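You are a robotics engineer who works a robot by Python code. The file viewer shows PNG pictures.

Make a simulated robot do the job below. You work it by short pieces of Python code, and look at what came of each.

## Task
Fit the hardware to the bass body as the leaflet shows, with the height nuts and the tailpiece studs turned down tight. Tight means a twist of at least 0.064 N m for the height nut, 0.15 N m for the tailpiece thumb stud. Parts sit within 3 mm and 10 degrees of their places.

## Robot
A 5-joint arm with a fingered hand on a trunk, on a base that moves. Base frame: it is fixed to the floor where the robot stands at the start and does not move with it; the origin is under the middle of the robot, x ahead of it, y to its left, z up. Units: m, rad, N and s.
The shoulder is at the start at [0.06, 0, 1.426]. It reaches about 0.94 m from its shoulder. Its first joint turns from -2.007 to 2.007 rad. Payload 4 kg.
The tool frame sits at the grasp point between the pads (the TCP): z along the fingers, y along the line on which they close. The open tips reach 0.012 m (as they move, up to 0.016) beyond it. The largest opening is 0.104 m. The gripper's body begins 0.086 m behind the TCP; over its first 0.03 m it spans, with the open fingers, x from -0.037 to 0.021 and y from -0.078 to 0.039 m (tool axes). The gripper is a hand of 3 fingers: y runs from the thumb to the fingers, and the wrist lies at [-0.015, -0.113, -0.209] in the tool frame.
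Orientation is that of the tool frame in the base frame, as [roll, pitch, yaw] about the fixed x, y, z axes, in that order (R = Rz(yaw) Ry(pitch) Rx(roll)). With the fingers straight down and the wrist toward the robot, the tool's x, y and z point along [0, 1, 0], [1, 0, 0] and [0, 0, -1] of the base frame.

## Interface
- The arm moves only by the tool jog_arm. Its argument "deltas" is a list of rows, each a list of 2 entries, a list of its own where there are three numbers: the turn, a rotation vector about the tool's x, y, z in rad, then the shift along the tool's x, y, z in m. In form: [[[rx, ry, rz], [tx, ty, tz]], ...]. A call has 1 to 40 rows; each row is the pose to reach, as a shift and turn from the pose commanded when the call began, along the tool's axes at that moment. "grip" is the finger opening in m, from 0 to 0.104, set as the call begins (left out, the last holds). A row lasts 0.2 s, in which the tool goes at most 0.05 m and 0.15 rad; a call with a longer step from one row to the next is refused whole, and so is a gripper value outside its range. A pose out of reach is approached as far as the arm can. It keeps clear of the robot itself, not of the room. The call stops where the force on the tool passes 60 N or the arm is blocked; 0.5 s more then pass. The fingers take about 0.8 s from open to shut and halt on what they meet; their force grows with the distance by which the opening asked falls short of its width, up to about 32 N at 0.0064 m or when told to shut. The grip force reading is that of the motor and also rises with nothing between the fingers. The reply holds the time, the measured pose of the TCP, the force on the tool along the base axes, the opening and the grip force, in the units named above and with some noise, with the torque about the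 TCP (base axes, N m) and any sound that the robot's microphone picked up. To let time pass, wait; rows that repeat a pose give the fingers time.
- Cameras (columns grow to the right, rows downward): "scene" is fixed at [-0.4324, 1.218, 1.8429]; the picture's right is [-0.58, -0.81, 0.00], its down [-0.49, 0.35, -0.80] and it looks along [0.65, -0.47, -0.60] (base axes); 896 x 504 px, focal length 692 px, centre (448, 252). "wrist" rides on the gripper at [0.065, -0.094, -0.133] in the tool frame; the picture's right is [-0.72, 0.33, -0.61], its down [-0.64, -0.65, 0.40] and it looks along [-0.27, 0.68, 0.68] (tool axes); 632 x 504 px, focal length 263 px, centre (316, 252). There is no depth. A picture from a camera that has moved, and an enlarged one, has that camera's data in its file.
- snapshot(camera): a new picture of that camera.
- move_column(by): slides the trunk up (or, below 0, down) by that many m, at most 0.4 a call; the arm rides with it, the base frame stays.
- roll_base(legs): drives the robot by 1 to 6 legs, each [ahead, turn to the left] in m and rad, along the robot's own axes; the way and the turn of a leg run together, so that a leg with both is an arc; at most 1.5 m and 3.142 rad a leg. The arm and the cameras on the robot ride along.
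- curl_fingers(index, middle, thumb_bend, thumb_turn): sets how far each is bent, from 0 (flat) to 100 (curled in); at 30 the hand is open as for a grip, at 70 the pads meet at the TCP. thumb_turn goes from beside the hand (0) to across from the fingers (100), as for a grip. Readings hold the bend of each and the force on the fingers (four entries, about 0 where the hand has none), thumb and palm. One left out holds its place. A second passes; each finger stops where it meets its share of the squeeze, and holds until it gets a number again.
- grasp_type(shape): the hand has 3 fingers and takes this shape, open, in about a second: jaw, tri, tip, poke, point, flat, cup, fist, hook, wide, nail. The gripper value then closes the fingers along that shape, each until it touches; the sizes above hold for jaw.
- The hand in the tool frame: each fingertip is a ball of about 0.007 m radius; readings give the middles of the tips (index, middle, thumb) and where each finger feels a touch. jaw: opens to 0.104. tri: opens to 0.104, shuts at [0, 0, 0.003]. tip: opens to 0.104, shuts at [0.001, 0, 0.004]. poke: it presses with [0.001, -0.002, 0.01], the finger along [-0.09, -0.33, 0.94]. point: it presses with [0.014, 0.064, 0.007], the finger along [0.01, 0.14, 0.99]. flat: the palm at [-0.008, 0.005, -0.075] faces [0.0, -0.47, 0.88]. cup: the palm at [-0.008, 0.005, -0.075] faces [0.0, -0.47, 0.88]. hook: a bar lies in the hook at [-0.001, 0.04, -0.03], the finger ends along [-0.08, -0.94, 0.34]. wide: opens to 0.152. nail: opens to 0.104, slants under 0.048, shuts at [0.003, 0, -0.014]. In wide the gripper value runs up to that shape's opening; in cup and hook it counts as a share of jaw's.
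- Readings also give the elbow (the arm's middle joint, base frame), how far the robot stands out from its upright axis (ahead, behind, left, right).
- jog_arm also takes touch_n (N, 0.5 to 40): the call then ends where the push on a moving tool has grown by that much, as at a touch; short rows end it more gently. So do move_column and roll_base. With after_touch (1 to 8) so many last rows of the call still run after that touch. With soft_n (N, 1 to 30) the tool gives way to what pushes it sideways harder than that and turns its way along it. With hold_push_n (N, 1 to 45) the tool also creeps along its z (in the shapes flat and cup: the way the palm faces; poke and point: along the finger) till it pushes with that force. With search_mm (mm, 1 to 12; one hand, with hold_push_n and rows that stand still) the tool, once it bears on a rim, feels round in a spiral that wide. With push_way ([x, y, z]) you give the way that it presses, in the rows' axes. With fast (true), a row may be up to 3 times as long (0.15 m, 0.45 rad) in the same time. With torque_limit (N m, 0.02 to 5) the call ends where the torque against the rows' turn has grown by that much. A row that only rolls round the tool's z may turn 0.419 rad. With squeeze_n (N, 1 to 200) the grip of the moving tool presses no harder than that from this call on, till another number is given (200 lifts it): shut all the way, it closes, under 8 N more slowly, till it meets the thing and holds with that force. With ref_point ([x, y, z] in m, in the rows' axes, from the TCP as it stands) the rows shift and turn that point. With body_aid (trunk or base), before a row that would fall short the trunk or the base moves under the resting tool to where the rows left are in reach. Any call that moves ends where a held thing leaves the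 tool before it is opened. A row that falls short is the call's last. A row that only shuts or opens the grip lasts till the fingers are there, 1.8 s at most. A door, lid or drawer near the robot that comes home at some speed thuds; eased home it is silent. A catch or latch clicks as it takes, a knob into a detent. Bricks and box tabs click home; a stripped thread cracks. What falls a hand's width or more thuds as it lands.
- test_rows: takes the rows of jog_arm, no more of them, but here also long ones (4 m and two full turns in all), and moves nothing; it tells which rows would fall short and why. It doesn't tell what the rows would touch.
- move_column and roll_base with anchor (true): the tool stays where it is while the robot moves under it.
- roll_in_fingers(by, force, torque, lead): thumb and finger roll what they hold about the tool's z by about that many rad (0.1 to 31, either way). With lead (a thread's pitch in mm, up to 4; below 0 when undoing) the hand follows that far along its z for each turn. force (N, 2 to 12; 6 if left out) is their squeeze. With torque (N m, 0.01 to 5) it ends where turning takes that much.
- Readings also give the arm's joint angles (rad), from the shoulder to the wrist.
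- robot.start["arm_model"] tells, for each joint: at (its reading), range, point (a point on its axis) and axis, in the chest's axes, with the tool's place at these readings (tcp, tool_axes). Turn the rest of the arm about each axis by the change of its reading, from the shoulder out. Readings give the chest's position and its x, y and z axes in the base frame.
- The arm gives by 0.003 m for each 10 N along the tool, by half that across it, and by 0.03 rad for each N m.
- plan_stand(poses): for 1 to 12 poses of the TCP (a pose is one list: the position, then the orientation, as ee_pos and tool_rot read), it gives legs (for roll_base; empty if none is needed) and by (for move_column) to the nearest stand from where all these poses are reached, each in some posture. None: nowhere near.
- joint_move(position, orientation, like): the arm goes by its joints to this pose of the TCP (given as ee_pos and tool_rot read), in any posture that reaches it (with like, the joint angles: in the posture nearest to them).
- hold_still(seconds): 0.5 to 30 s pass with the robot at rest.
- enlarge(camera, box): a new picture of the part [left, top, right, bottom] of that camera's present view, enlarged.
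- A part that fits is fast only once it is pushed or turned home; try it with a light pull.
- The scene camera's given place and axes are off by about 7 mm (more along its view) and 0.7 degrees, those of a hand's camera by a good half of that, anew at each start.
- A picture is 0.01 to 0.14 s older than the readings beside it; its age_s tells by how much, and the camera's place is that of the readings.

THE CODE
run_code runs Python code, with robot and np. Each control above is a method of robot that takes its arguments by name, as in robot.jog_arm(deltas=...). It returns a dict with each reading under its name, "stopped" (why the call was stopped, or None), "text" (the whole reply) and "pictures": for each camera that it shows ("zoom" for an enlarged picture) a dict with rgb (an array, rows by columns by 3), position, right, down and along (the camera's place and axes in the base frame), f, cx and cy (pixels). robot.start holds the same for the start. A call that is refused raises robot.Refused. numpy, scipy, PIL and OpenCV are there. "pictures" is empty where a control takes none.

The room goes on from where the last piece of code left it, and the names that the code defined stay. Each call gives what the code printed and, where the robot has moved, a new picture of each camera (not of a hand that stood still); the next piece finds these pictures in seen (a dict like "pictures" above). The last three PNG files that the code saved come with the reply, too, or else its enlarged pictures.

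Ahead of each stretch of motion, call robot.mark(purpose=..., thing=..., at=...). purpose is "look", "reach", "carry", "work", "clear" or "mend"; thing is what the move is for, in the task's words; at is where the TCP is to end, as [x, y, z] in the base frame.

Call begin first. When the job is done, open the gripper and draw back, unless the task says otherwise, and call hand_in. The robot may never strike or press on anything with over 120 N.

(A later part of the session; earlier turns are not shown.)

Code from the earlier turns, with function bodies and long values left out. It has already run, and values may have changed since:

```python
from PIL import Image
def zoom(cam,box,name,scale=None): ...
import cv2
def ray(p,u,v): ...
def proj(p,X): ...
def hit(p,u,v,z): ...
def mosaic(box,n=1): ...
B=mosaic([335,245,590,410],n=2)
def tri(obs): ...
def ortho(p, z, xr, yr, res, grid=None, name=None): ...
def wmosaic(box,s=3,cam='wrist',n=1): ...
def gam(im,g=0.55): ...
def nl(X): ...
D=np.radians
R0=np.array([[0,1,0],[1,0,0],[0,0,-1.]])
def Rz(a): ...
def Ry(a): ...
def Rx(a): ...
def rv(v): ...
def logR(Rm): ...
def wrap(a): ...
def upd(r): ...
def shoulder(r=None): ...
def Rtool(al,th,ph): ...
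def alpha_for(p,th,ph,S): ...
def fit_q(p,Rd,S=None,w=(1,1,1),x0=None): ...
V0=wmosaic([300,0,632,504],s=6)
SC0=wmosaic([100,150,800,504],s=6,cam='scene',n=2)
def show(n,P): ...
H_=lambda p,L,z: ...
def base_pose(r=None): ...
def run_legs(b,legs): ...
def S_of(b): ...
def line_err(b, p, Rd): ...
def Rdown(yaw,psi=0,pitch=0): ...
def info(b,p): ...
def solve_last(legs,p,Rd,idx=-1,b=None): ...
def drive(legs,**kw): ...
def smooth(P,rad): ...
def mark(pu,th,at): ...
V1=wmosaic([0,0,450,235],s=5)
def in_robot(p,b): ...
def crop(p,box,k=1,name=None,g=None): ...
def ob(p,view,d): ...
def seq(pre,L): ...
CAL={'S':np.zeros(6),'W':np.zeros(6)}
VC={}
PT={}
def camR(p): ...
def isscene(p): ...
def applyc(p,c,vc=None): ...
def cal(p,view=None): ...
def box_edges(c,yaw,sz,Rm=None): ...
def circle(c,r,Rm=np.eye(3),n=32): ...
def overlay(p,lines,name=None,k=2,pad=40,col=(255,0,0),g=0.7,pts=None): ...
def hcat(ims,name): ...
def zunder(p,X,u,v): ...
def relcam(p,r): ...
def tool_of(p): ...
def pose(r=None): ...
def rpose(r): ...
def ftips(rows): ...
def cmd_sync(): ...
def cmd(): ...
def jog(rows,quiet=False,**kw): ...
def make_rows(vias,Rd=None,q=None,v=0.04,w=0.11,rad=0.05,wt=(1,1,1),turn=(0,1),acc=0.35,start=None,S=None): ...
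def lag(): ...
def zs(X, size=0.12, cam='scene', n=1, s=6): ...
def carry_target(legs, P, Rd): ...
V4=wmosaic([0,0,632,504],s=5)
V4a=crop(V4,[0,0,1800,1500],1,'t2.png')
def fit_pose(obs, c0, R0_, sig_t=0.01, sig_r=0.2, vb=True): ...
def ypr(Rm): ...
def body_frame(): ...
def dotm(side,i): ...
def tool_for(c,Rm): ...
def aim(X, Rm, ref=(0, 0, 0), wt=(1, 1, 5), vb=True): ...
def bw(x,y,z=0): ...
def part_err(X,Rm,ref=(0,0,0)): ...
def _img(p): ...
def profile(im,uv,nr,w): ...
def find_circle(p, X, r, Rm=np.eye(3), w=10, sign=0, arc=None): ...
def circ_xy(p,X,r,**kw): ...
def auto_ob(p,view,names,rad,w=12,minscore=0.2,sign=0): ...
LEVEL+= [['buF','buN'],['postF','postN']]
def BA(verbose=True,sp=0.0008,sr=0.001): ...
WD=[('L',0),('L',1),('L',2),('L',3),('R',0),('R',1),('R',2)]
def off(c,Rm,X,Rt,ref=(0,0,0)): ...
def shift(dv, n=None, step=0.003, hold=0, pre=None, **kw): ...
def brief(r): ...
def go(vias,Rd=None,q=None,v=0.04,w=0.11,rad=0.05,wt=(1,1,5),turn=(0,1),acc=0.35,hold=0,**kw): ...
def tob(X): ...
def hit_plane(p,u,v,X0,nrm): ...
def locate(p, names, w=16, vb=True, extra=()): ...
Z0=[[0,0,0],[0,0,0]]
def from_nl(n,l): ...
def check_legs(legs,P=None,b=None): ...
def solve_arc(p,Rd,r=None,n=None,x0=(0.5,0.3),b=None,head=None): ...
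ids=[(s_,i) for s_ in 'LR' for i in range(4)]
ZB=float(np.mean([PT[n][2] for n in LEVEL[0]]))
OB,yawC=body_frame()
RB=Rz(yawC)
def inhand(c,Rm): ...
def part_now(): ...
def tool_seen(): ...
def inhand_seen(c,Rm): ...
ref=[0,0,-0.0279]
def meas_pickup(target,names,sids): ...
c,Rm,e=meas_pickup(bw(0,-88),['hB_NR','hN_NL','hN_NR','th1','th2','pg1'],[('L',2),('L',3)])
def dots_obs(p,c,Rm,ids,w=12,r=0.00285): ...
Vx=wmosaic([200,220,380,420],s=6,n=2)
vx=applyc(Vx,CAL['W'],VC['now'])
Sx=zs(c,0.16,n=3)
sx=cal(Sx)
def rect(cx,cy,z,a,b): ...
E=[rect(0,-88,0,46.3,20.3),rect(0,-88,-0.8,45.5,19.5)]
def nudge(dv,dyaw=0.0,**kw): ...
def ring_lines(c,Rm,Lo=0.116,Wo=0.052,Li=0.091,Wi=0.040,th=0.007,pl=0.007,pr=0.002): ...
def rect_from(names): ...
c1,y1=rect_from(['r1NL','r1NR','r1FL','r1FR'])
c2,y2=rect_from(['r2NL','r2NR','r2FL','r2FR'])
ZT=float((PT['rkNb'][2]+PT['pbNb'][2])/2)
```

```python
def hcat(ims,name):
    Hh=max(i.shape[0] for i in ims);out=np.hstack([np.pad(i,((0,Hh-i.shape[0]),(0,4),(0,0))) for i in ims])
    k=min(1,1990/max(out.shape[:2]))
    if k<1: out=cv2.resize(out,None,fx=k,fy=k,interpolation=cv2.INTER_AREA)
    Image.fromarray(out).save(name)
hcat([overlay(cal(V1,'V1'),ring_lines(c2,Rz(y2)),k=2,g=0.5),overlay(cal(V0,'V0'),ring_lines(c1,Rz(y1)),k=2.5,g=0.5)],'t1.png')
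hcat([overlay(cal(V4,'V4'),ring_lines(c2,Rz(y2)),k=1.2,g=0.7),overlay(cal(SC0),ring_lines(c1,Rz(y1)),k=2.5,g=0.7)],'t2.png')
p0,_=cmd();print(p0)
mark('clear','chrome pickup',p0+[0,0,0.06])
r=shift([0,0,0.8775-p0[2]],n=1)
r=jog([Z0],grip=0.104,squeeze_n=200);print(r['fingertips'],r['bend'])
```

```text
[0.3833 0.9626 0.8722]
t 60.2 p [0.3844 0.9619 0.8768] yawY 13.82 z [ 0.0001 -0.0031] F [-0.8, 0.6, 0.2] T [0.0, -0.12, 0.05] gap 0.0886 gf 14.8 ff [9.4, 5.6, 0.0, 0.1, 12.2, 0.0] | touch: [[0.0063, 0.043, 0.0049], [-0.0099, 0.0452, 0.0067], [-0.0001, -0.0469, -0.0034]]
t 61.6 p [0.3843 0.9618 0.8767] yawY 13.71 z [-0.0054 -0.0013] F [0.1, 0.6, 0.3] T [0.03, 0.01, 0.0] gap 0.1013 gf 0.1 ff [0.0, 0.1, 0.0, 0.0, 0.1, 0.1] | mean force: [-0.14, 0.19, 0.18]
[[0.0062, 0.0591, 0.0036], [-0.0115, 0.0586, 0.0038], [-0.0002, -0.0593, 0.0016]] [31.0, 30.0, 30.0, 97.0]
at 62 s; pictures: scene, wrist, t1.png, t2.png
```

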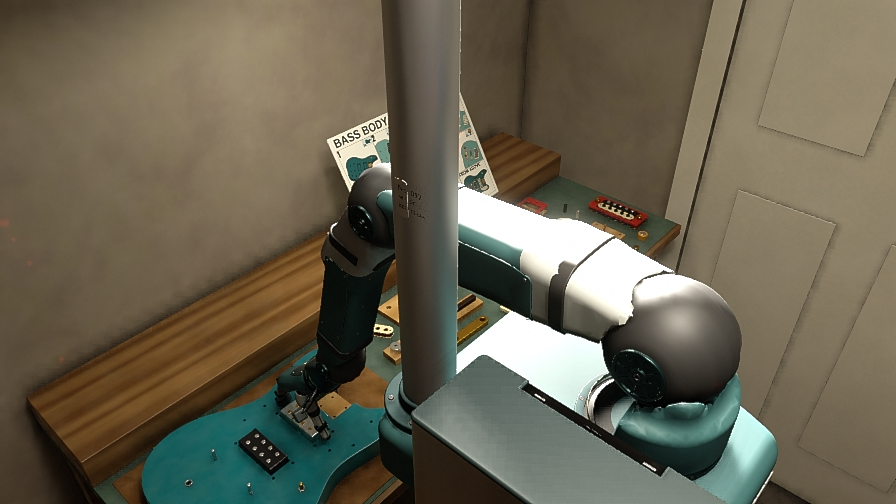

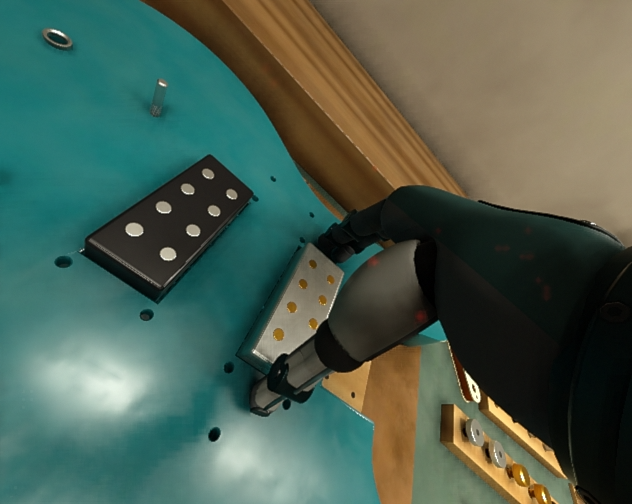

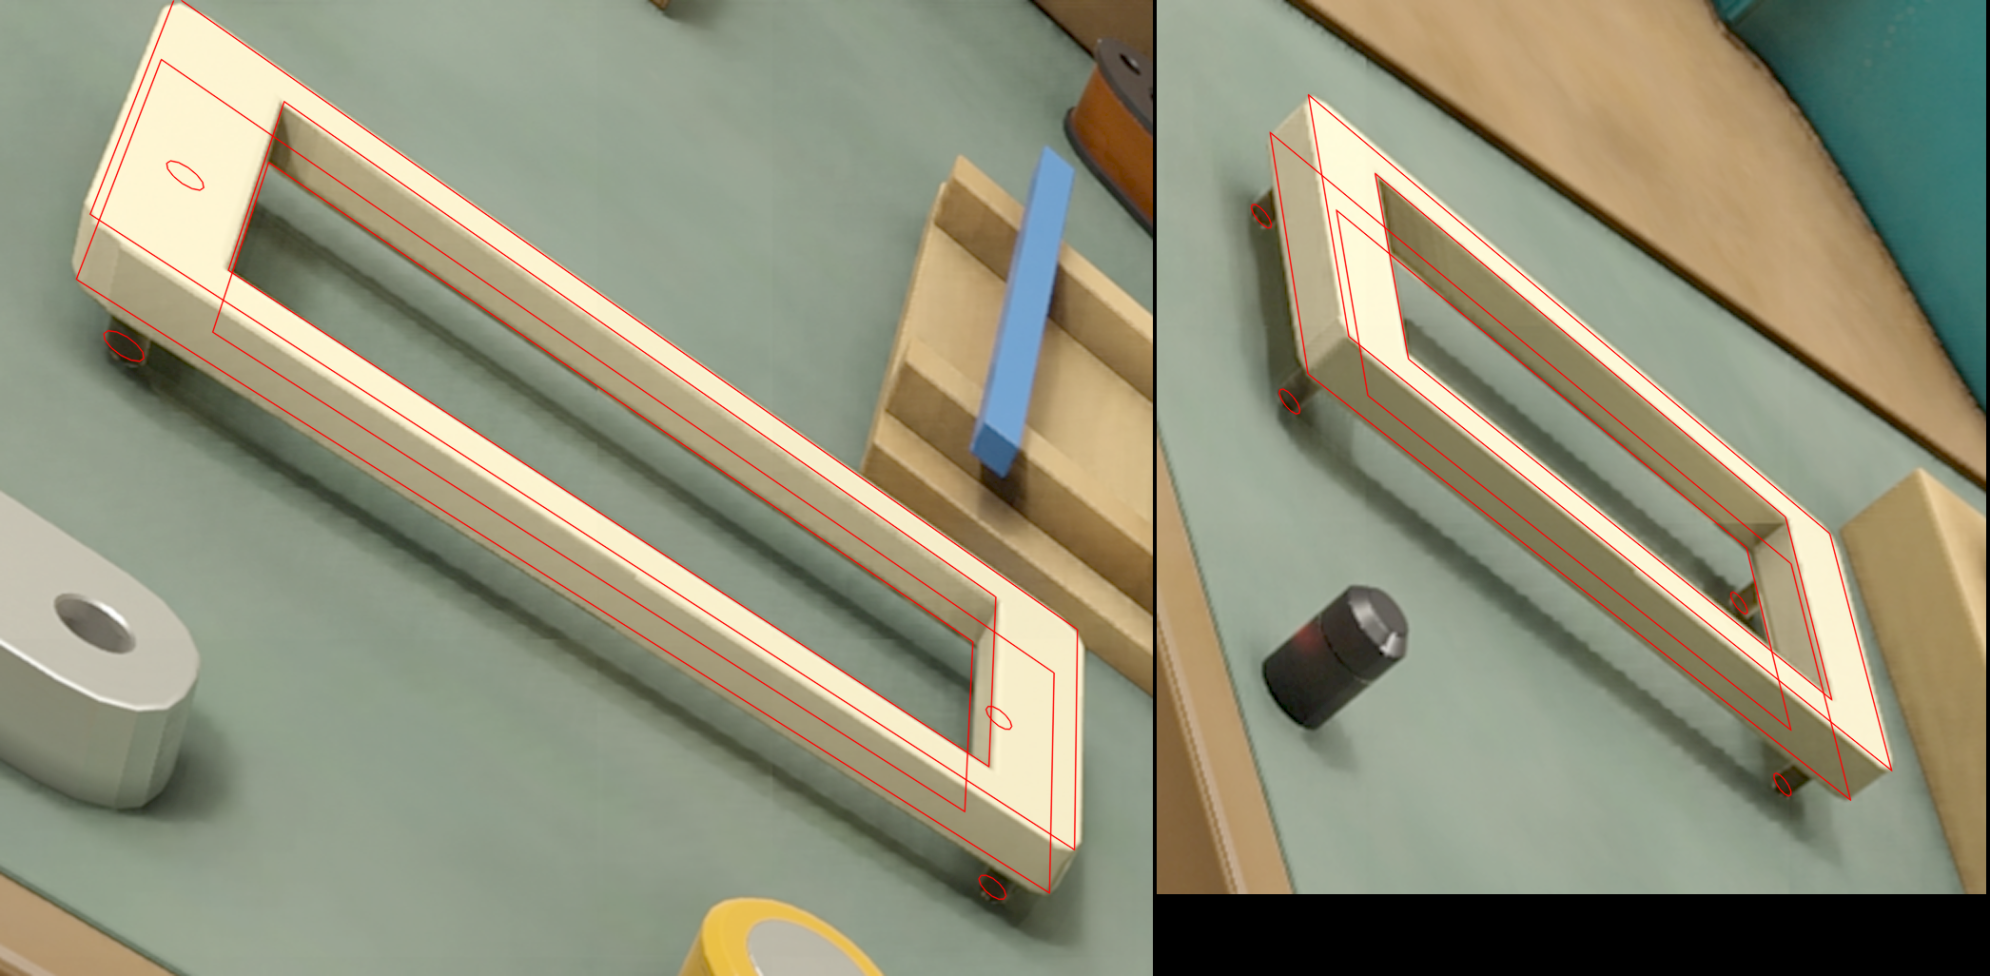

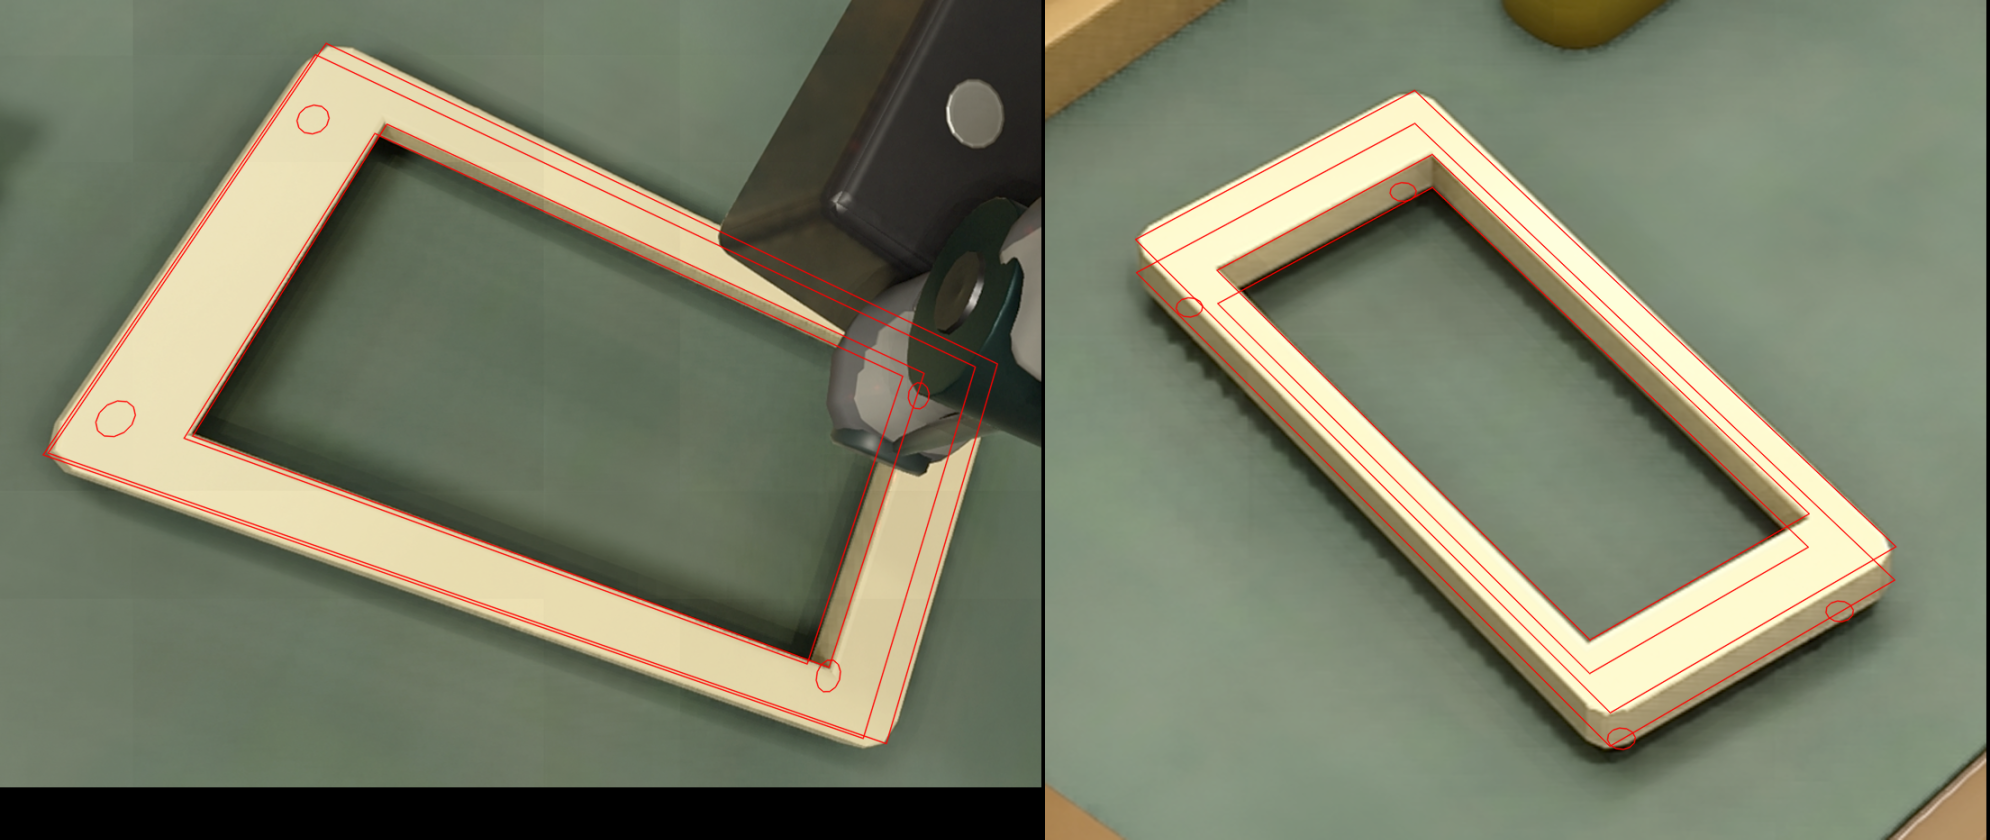

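```python
Ph=np.r_[c1[:2],0.905];Rh=Rdown(y1)
legs=solve_last([[0.2,0]],Ph,Rh)
Pc,Rc=carry_target(legs,Ph,Rh);print(nl(Pc));check_legs(legs,Pc)
p0,_=cmd()
r=go([p0+[0,0,0.04],Pc],Rd=Rc,v=0.04,rad=0.04)
mark('reach','pickup ring',np.r_[c1[:2],0.833])
r=upd(robot.grasp_type(shape='wide'));brief(r);print(r['fingertips'])
legs=solve_last(legs,Ph,Rh);r=drive(legs);print(line_err(base_pose(),Ph,Rh))
Sx=zs(bw(0,-44),0.25);sx=cal(Sx)
for y in (0,-88):
    c_,Rm_=fit_pose(dots_obs(sx,bw(0,y,14.3),RB,ids,r=0.003),bw(0,y,14.3),RB,sig_t=0.002,sig_r=0.02);off(c_,Rm_,bw(0,y),RB)
hcat([crop(Sx,[0,0,9999,9999],1.5)['rgb']],'t1.png')
```

```text
legs [[0.186, 0.0]] err [-0.]
base nl [0.0184 0.7027] head -90.5 r 0.497 q1 80.7
[0.5088 0.7441]
  clear {'legL': 0.188, 'legR': 0.698, 'wall': 0.743, 'edge': 0.261, 'stool': 0.37}
  hand nl [[0.51, 0.74], [0.51, 0.7], [0.51, 0.65], [0.51, 0.6], [0.51, 0.56]]
t 63.3 p [0.3141 0.8455 0.9046] yawY 2.53 z [0.0026 0.0001] F [-0.3, 0.6, 0.4] T [0.0, -0.01, -0.04] gap 0.1012 gf 0.1 ff [0.0, 0.0, 0.0, 0.0, 0.1, 0.0] | 
t 64.2 p [0.314  0.8453 0.9046] yawY 2.53 z [0.0026 0.0001] F [-0.4, -0.7, 0.3] T [-0.02, 0.0, 0.03] gap 0.1503 gf 0.1 ff [0.1, 0.0, 0.0, 0.0, 0.0, 0.1] | 
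[[0.0064, 0.0825, -0.0119], [-0.0115, 0.0821, -0.0123], [0.0018, -0.0834, -0.0142]]
legs [[0.186, 0.0]] err [0.]
base nl [0.0183 0.7028] head -90.5 r 0.497 q1 80.7
t 66.2 p [0.3558 0.6688 0.9039] yawY 2.53 z [0.0026 0.0001] F [0.2, 0.1, -0.3] T [0.02, 0.03, 0.01] gap 0.1515 gf 0.0 ff [0.0, 0.0, 0.0, 0.0, 0.0, 0.1] | 
  base [-0.1526  0.692  -1.335 ] [0.0185 0.7084] -90.4221509297637
-0.005554484026249869
res [ 0.2 -0.1 -0.  -0.1  0.  -0.   0.1  0.  -0.1  0.  -0.   0.1  0.   0.1 -0.2 -0.1] sd [ 1.25  0.28  1.52 13.1   7.68  4.64]
off mm (body axes) [-0.42  0.47 13.94] deg [-0.07 -0.05  0.04]
res [ 0.1  0.  -0.1 -0.   0.1 -0.1  0.1  0.1  0.1  0.1 -0.1  0.  -0.1 -0.  -0.1 -0.1] sd [ 1.25  0.4   1.48 13.25  7.88  5.11]
off mm (body axes) [-0.39 -0.18 14.19] deg [ 0.05 -0.21 -0.05]
at 66 s; pictures: scene, wrist, t1.png
```

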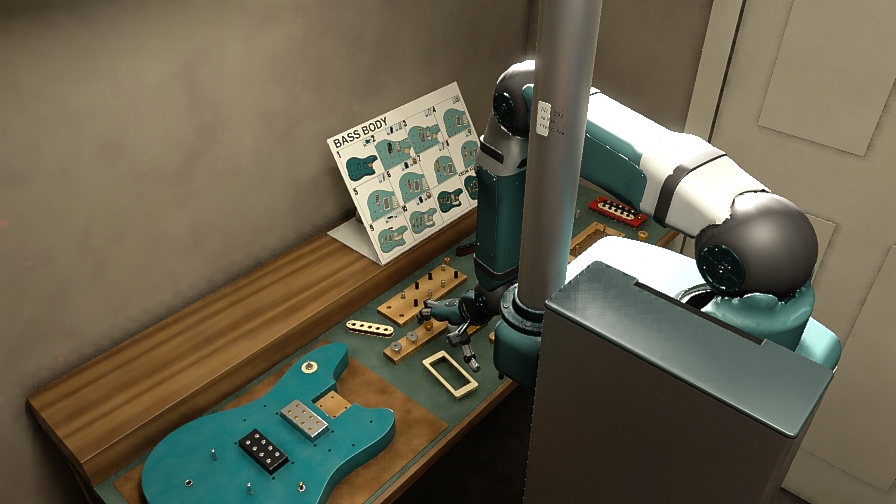

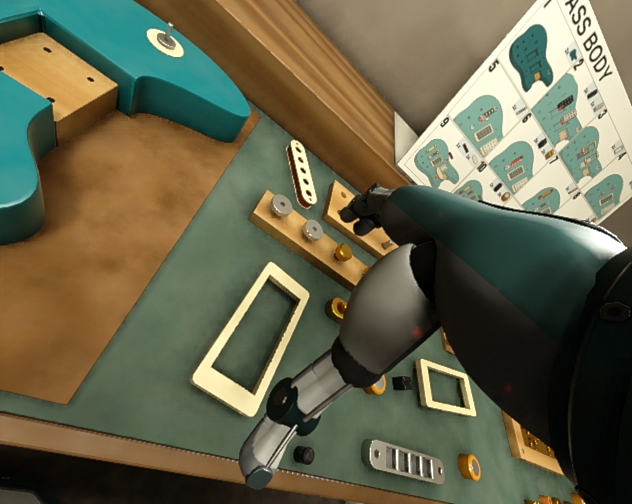

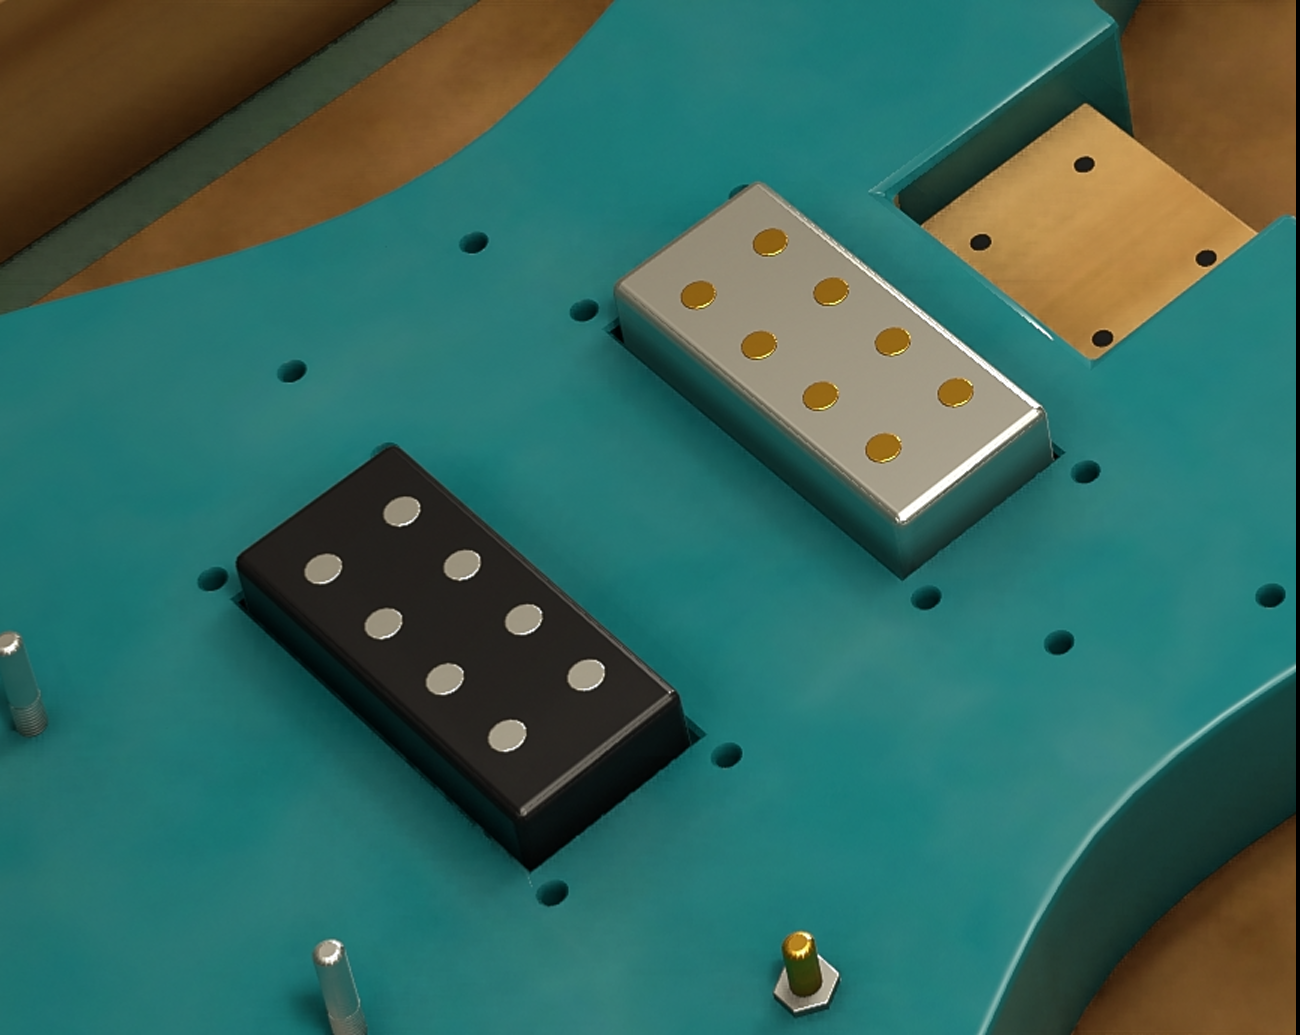

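```python
V10=wmosaic([0,0,560,504],s=5)
V10a=crop(V10,[0,0,1900,1500],1,'t1.png',g=0.8)
V10b=crop(V10,[850,1250,2800,2520],1,'t2.png',g=0.8)
```

```text
at 66 s; pictures: t1.png, t2.png
```

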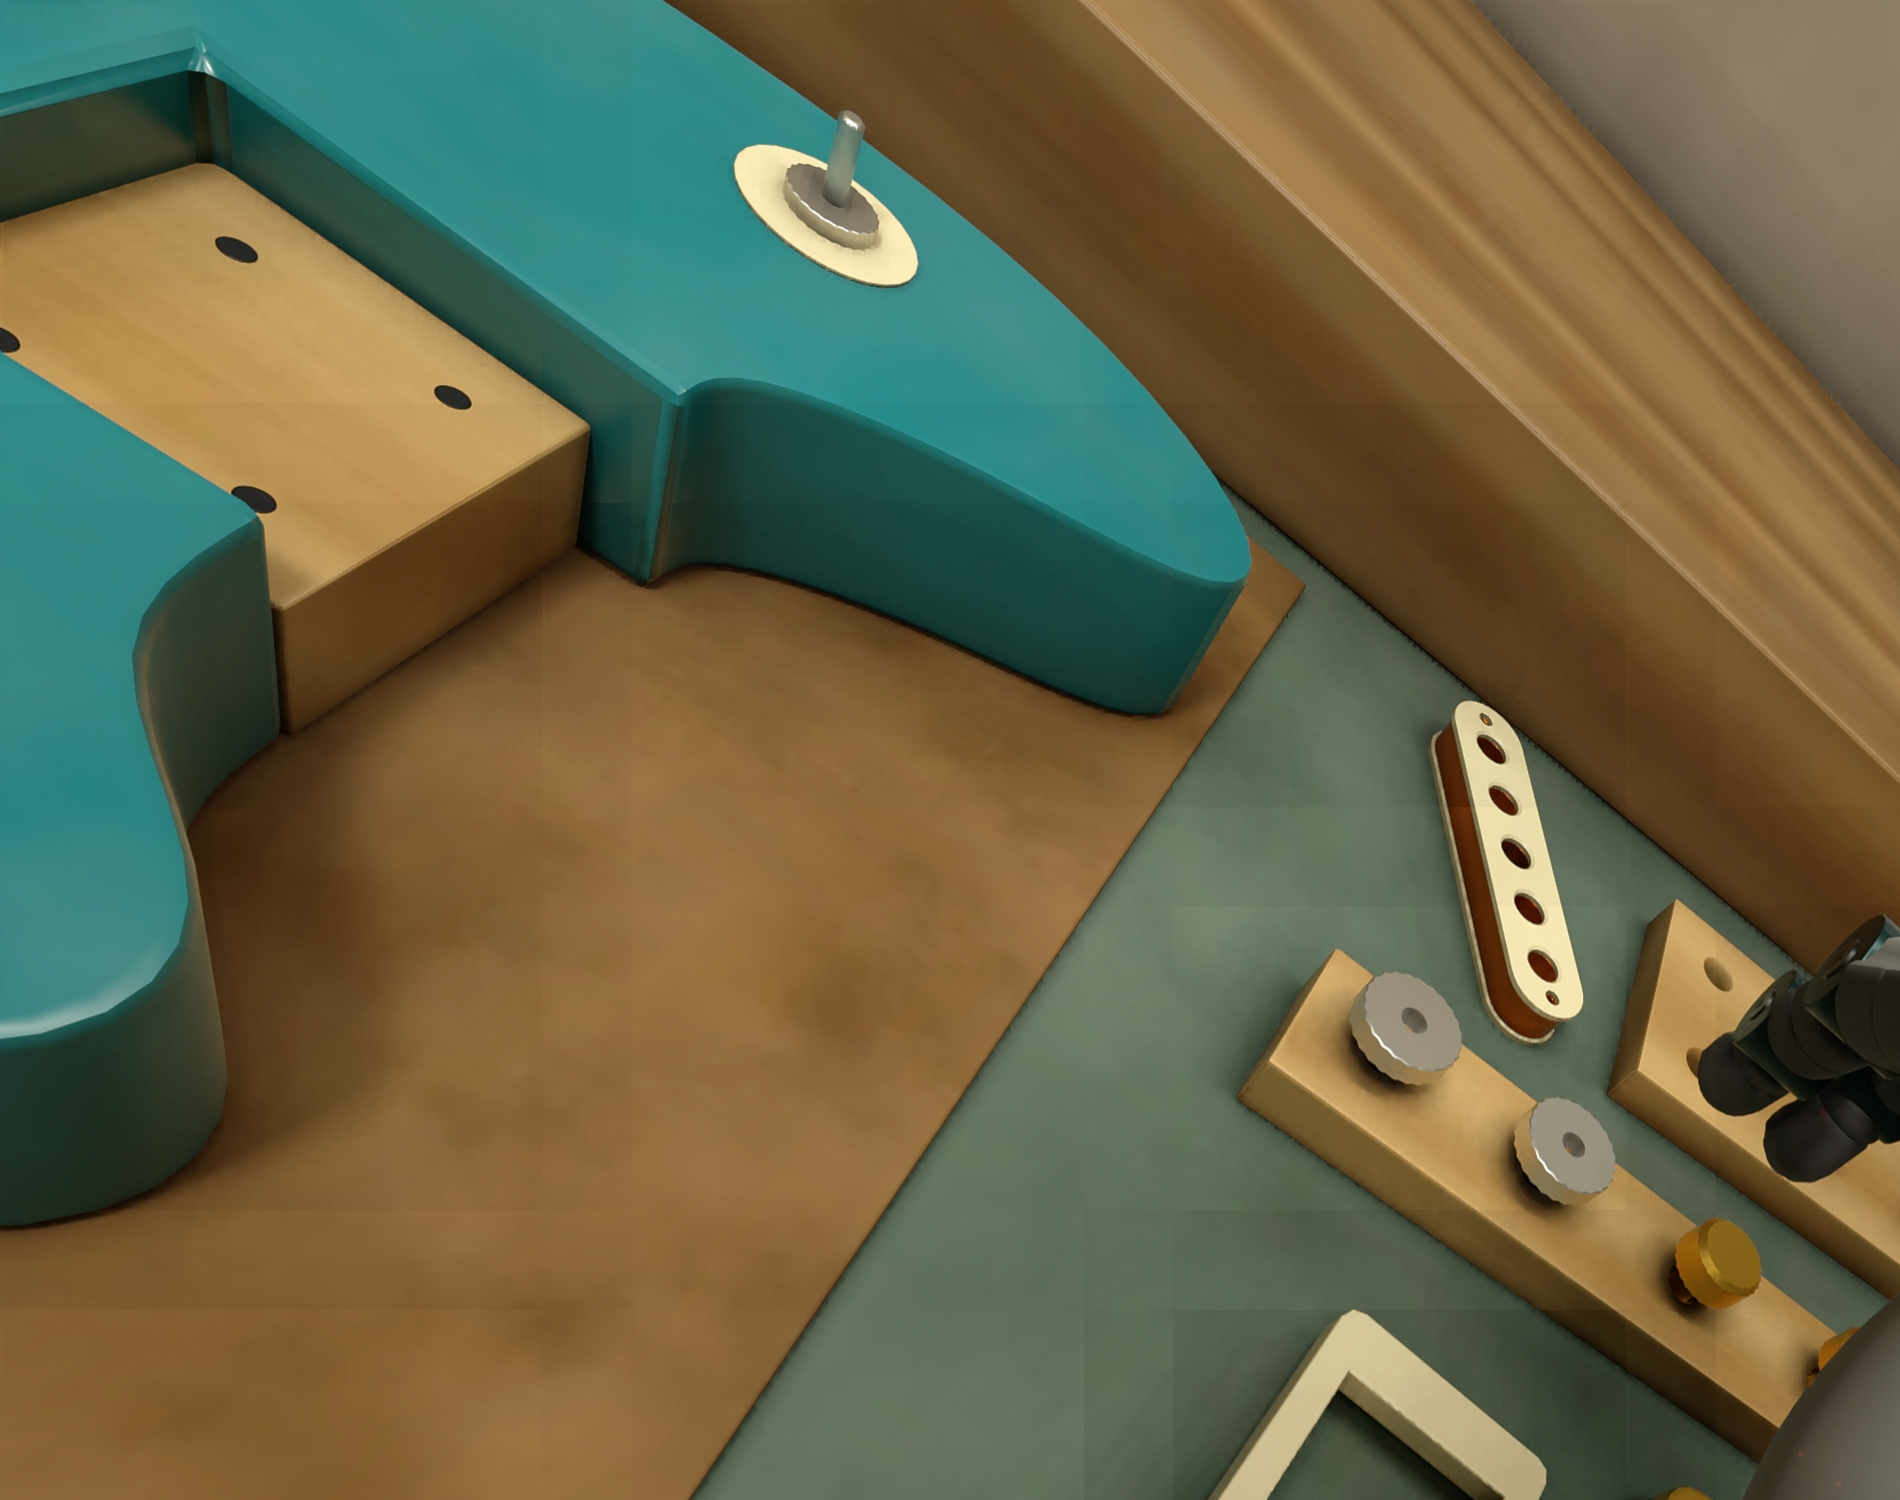

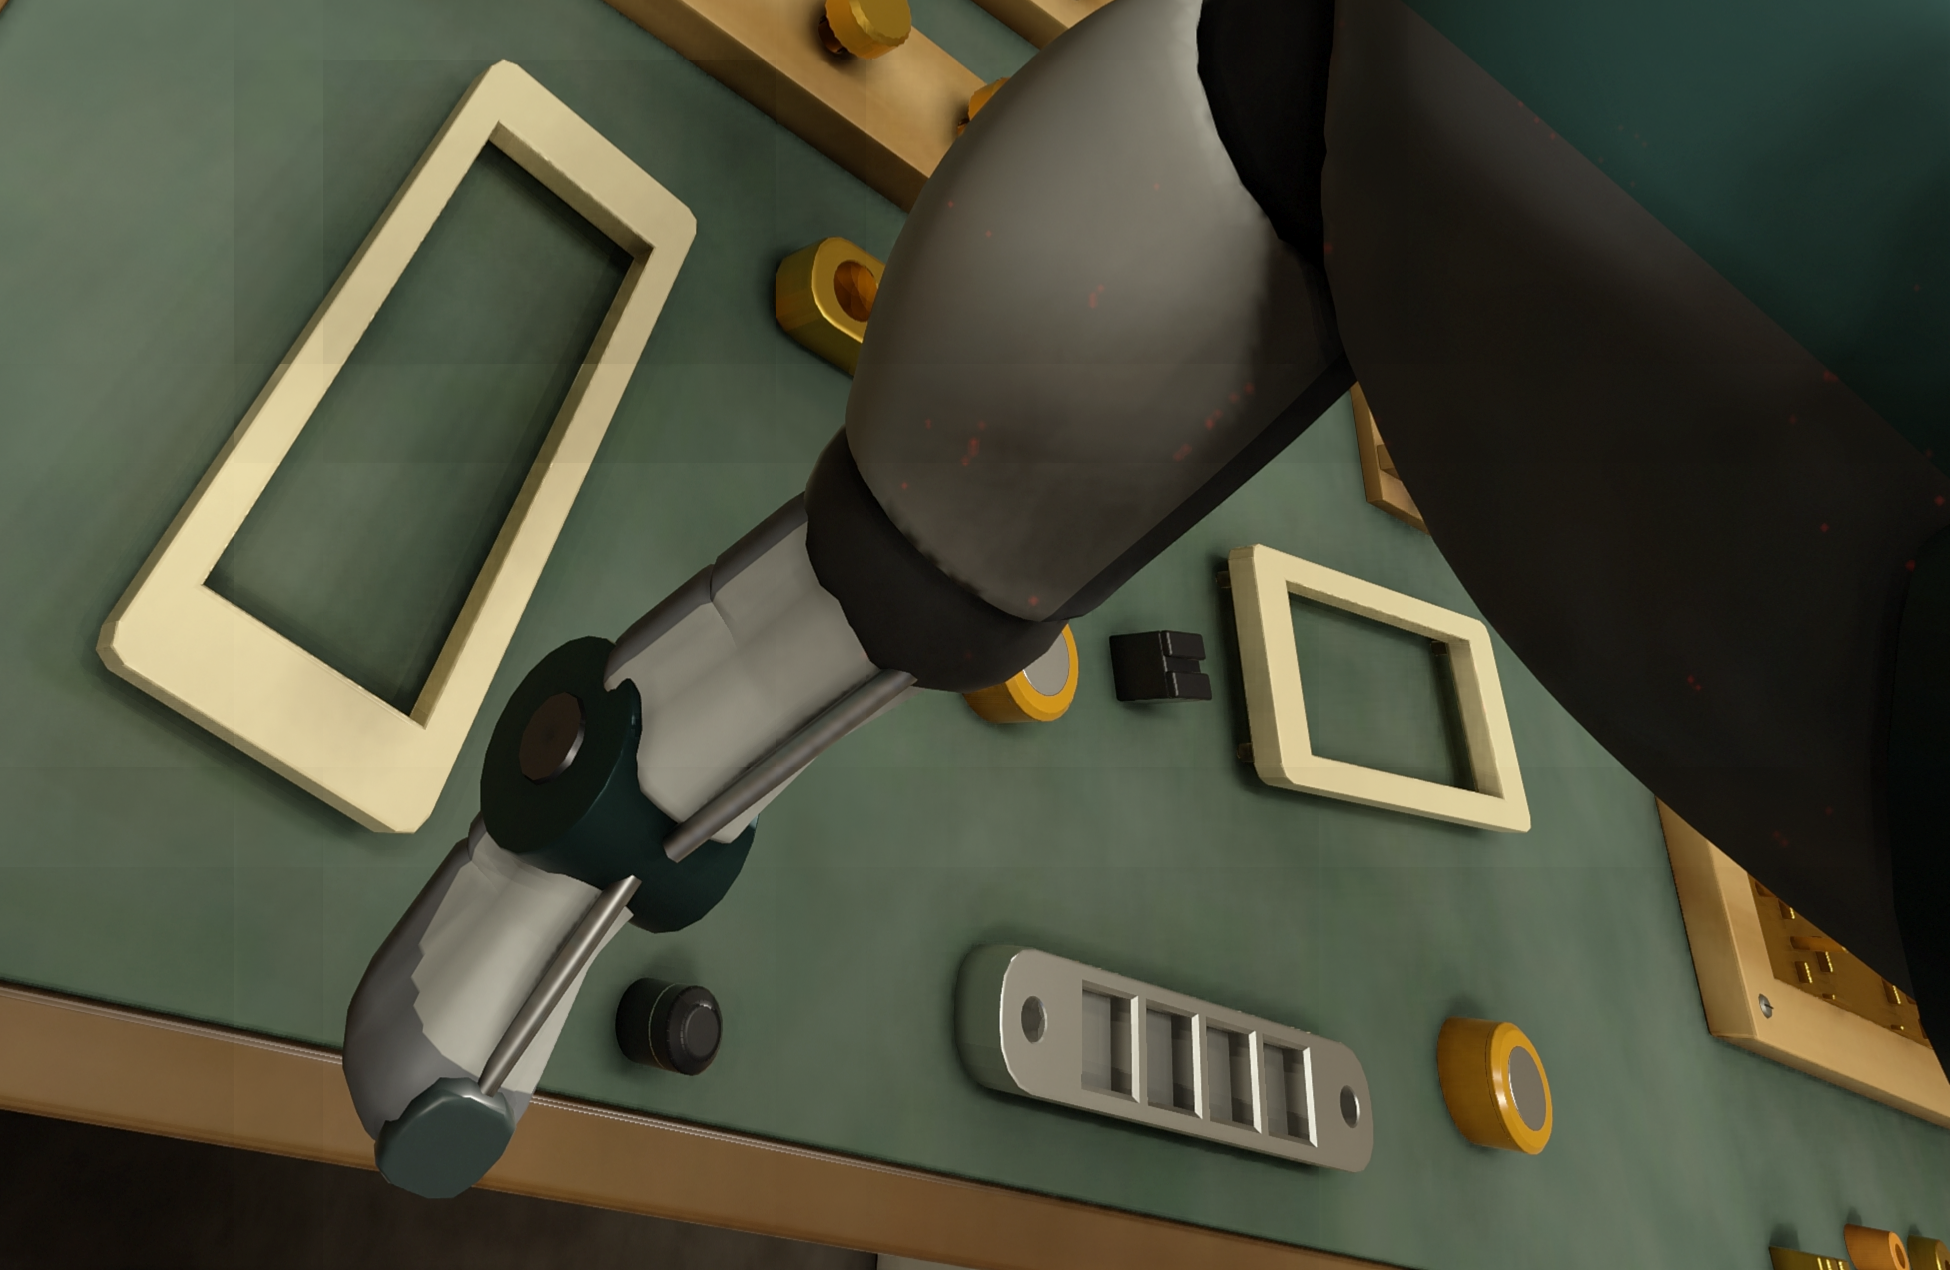

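```python
ob(V10a,'V10',{'np2':(237,250),'np3':(453,397),'np4':(254,499),'sw':(853,117),'bo1':(1486,720),'bo2':(1553,998),'nut1':(1414,1020),'nut2':(1574,1145),'ph2':(1718,974),'st1':(1727,1255)})
ob(V10b,'V10',{'r1FL':(497,121),'r1FR':(655,247),'r1NL':(202,584),'r1NR':(424,727),'r2FL':(1286,580),'r2NL':(1311,755),'r2NR':(1503,798),'r2FR':(1470,641),'tip':(703,1027),'brL':(1034,1019),'brR':(1351,1107),'K2':(1527,1088),'jNL':(1766,1006)})
ob(B,'S',{'brL':(1107,626),'st1':(560,473),'st2':(657,409),'tlL':(722,562),'K1':(961,542)});ob(V4a,'V4',{'st1':(200,535),'st2':(498,792)})
LEVEL+=[['brL','brR'],['nut1','nut2'],['st1','st2']]
sd=BA()
def rebody():
    global ZB,OB,yawC,RB
    ZB=float(np.mean([PT[n][2] for n in LEVEL[0]]));OB,yawC=body_frame();RB=Rz(yawC);print(OB,np.degrees(yawC))
rebody()
c1,y1=rect_from(['r1NL','r1NR','r1FL','r1FR']);c2,y2=rect_from(['r2NL','r2NR','r2FL','r2FR']);print(c1,np.degrees(y1),c2,np.degrees(y2))
for n in ['nut1','nut2','st1','st2','tip','brL','brR','K2','sw']: print(n,PT[n],nl(PT[n]))
tg=np.r_[c1[:2],0.8335]+Rz(y1)@[0.0005,0.001,0]
mark('reach','pickup ring',tg)
r=go([tg+[0,0,0.04],tg],Rd=Rdown(y1),v=0.022,rad=0.03,grip=0.132);print(r['fingertips'])
```

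```text
rms 0.6056118959213774
S [  2.098   -3.7115   4.2049   4.7928 -12.2755  -9.3602] [1.3245 1.2041 1.3527 0.7599 0.869  0.8008]
W [ 0.7107  1.0596  1.9209 -0.8966  1.55    2.6462] [0.3368 0.3508 0.588  0.8288 0.749  0.8069]
V0 [-0.1915 -0.1633  1.0203 -0.5795 -0.5107  0.0431]
V1 [-0.0995  0.5171  0.3973 -1.0278  1.1215  0.6143]
V10 [ 0.0214 -0.3334 -0.6237  0.9555  0.0269 -0.6588]
V2 [-0.3866  0.4981 -0.1694 -0.1203 -0.5762  0.8293]
V4 [-0.9114  0.121  -0.6266 -0.3272 -0.5133 -2.0327]
V5 [ 0.1271 -0.5551 -0.1874  1.3581  0.2112  1.3294]
V6 [ 0.278   0.3938  1.0317  0.503   0.1179 -1.087 ]
V8 [ 1.2878 -0.423  -0.6452 -0.135  -0.1902  0.719 ]
[('S', 'r2NR', [1.2, -3.5]), ('V0', 'r1NL', [-2.9, -3.7]), ('V1', 'r2NL', [-4.0, -0.8]), ('V1', 'r2FR', [0.4, 3.0])]
body res mm [-0.02  0.08  0.31 -0.11 -0.03  0.02  0.   -0.03 -0.24  0.12 -0.05  0.02  0.   -0.05  0.02 -0.05]
[0.3618 1.0478 0.8642] 13.89144411105308
[0.3578 0.6643 0.8337] 1.978145070057931 [0.4534 0.3966 0.8337] -68.91024811590651
nut1 [0.4702 0.72   0.8488] [0.6297 0.5856]
nut2 [0.4774 0.6763 0.8488] [0.6262 0.5415]
st1 [0.4848 0.6314 0.8513] [0.6226 0.4961]
st2 [0.4933 0.5841 0.8514] [0.6194 0.4481]
tip [0.3011 0.5789 0.8336] [0.4316 0.4894]
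brL [0.332  0.5068 0.8309] [0.4442 0.412 ]
brR [0.3562 0.4094 0.8309] [0.4443 0.3116]
K2 [0.3859 0.3436 0.8339] [0.4573 0.2406]
sw [0.5004 0.8965 0.8828] [0.7015 0.7496]
t 67.8 p [0.3578 0.6661 0.8346] yawY 1.96 z [ 0.0016 -0.0009] F [-0.4, 0.3, -0.6] T [-0.05, 0.02, -0.02] gap 0.1325 gf 0.1 ff [0.0, 0.1, 0.1, 0.1, 0.0, 0.0] | 
[[0.0054, 0.0729, -0.0059], [-0.0109, 0.0736, -0.0051], [0.0003, -0.0739, -0.0076]]
at 68 s; pictures: scene, wrist
```

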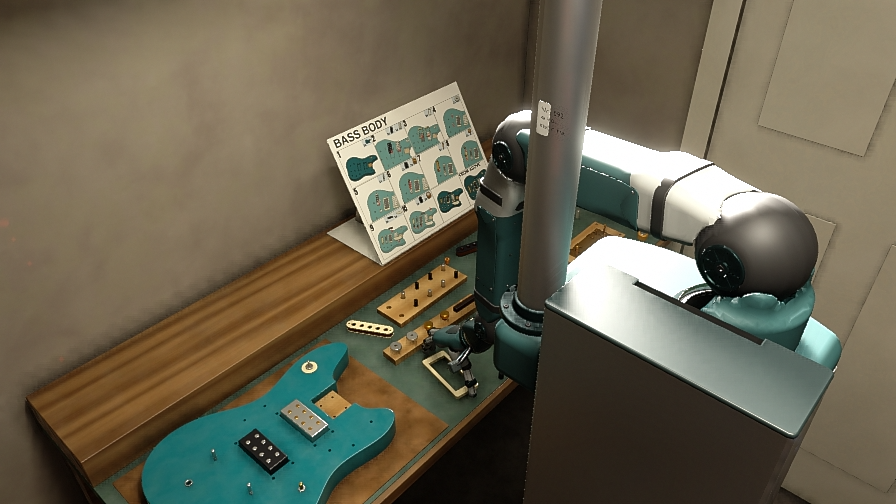

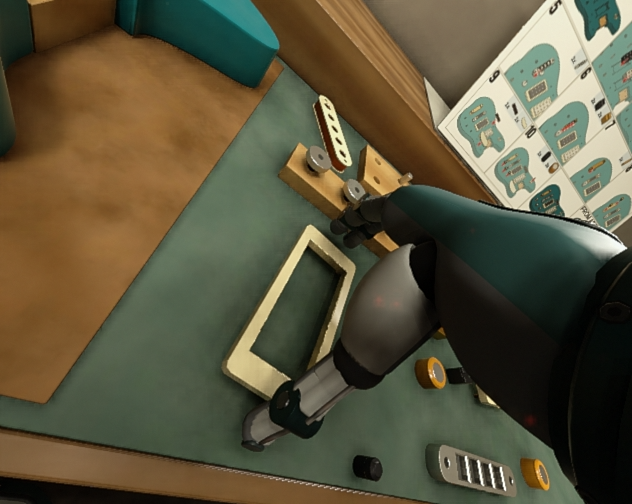

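```python
r=shift([0,0,-0.0033],n=1,hold=5,grip=0.0,squeeze_n=10);print(r['fingertips'],r['bend'])
pp,_=cmd()
a=zs(pp,0.19);b=zs(pp,0.2,'wrist',s=4)
hcat([gam(crop(a,[0,0,9999,9999],1.7)['rgb'],0.7),gam(b['rgb'],0.7)],'t2.png')
```

```text
t 69.5 p [0.3571 0.6641 0.83  ] yawY 1.96 z [ 0.0006 -0.001 ] F [0.2, 0.4, 1.7] T [-0.01, 0.1, -0.03] gap 0.1139 gf 10.1 ff [7.8, 3.9, 0.1, 0.0, 12.1, 0.0] | mean force: [-0.12, -0.19, 0.94] / touch: [[0.0068, 0.0584, -0.0055], [-0.0105, 0.058, 0.0022], [-0.0003, -0.0602, -0.0054]]
[[0.0059, 0.0634, -0.0002], [-0.0111, 0.0633, 0.0021], [0.0005, -0.0659, -0.0014]] [28.0, 28.0, 15.0, 97.0]
at 69 s; pictures: scene, wrist, t2.png
```

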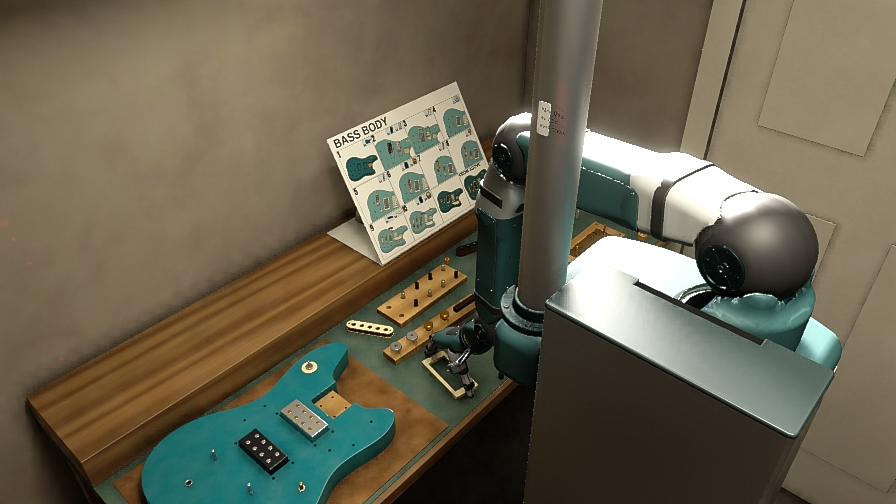

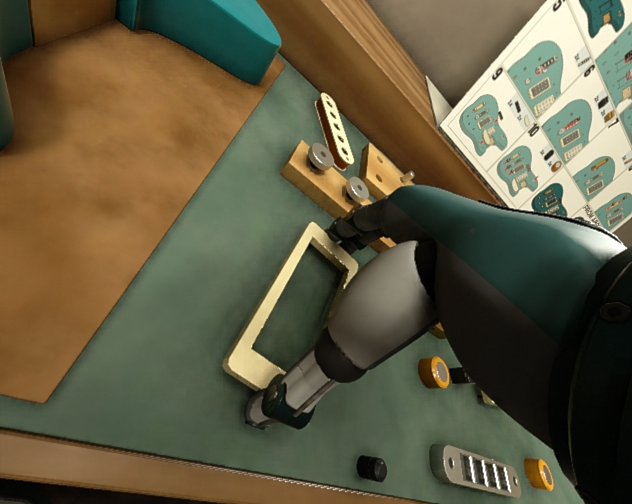

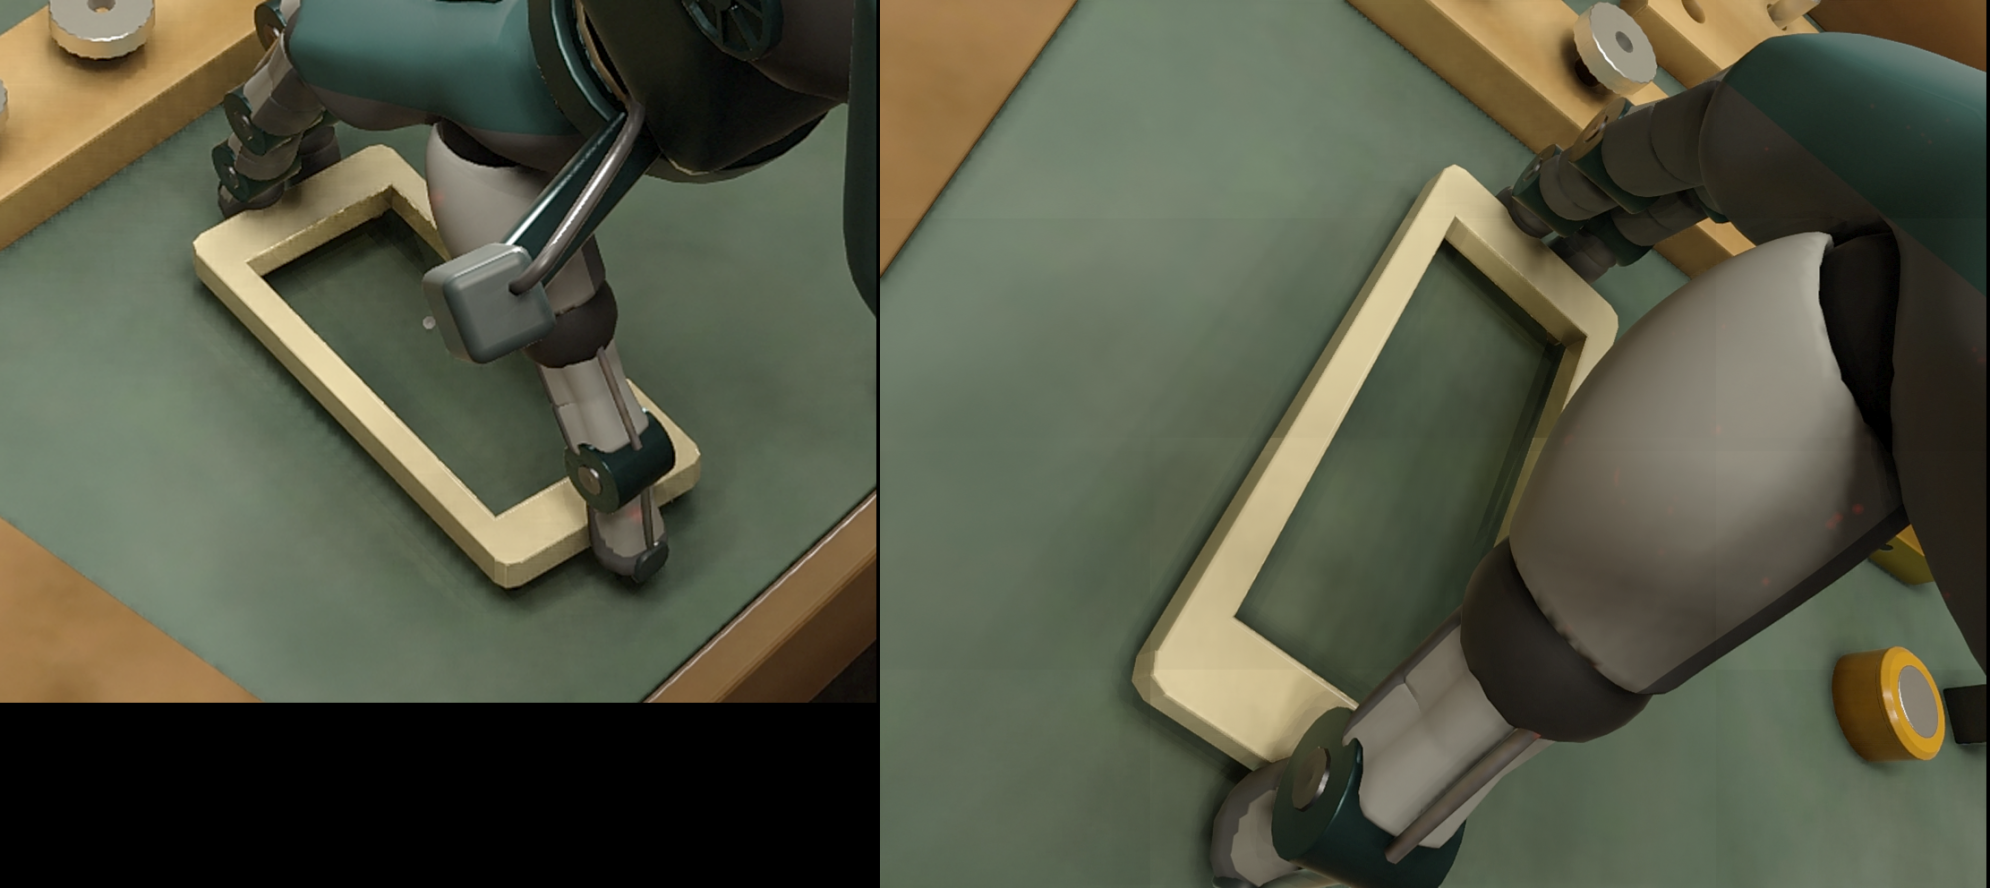

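```python
r=jog([Z0],grip=0.124);print(r['fingertips'])
p0,Rc=cmd()
r=go([p0+[0,0,0.0028]],Rd=Rz(y1)@Ry(D(-0.6))@R0)
r=jog([Z0]*4,grip=0.0,squeeze_n=10);print(r['fingertips'],r['bend'])
pp,RR_=cmd();print(pp+np.array(r['fingertips'])@RR_.T)
```

```text
t 70.6 p [0.3579 0.664  0.8295] yawY 1.96 z [ 0.0016 -0.0009] F [0.4, -0.6, 0.5] T [0.03, 0.0, -0.02] gap 0.1249 gf 0.1 ff [0.0, 0.0, 0.1, 0.0, 0.0, 0.0] | mean force: [-0.08, 0.14, 1.13]
[[0.0057, 0.07, -0.0045], [-0.0116, 0.0694, -0.0016], [0.0001, -0.0696, -0.004]]
t 71.3 p [0.3567 0.6646 0.8333] yawY 2.02 z [0.0136 0.0005] F [-0.7, -0.1, 0.5] T [0.0, -0.03, -0.05] gap 0.1263 gf 0.0 ff [0.1, 0.0, 0.0, 0.0, 0.1, 0.0] | 
t 72.8 p [0.3582 0.665  0.8329] yawY 2.02 z [0.0136 0.0005] F [0.6, 0.4, 3.0] T [0.0, -0.05, 0.0] gap 0.1115 gf 10.0 ff [6.7, 3.8, 0.0, 0.1, 9.5, 0.0] | mean force: [0.21, -0.03, 0.93] / touch: [[0.0062, 0.0573, -0.0006], [-0.011, 0.0584, 0.0008], [0.0005, -0.0602, -0.002]]
[[0.005, 0.0631, 0.0005], [-0.0113, 0.0637, 0.0018], [0.0, -0.0658, -0.0009]] [28.0, 28.0, 18.0, 97.0]
[[0.4212 0.6724 0.8332]
 [0.4224 0.6562 0.8319]
 [0.2925 0.663  0.8332]]
at 73 s; pictures: scene, wrist
```

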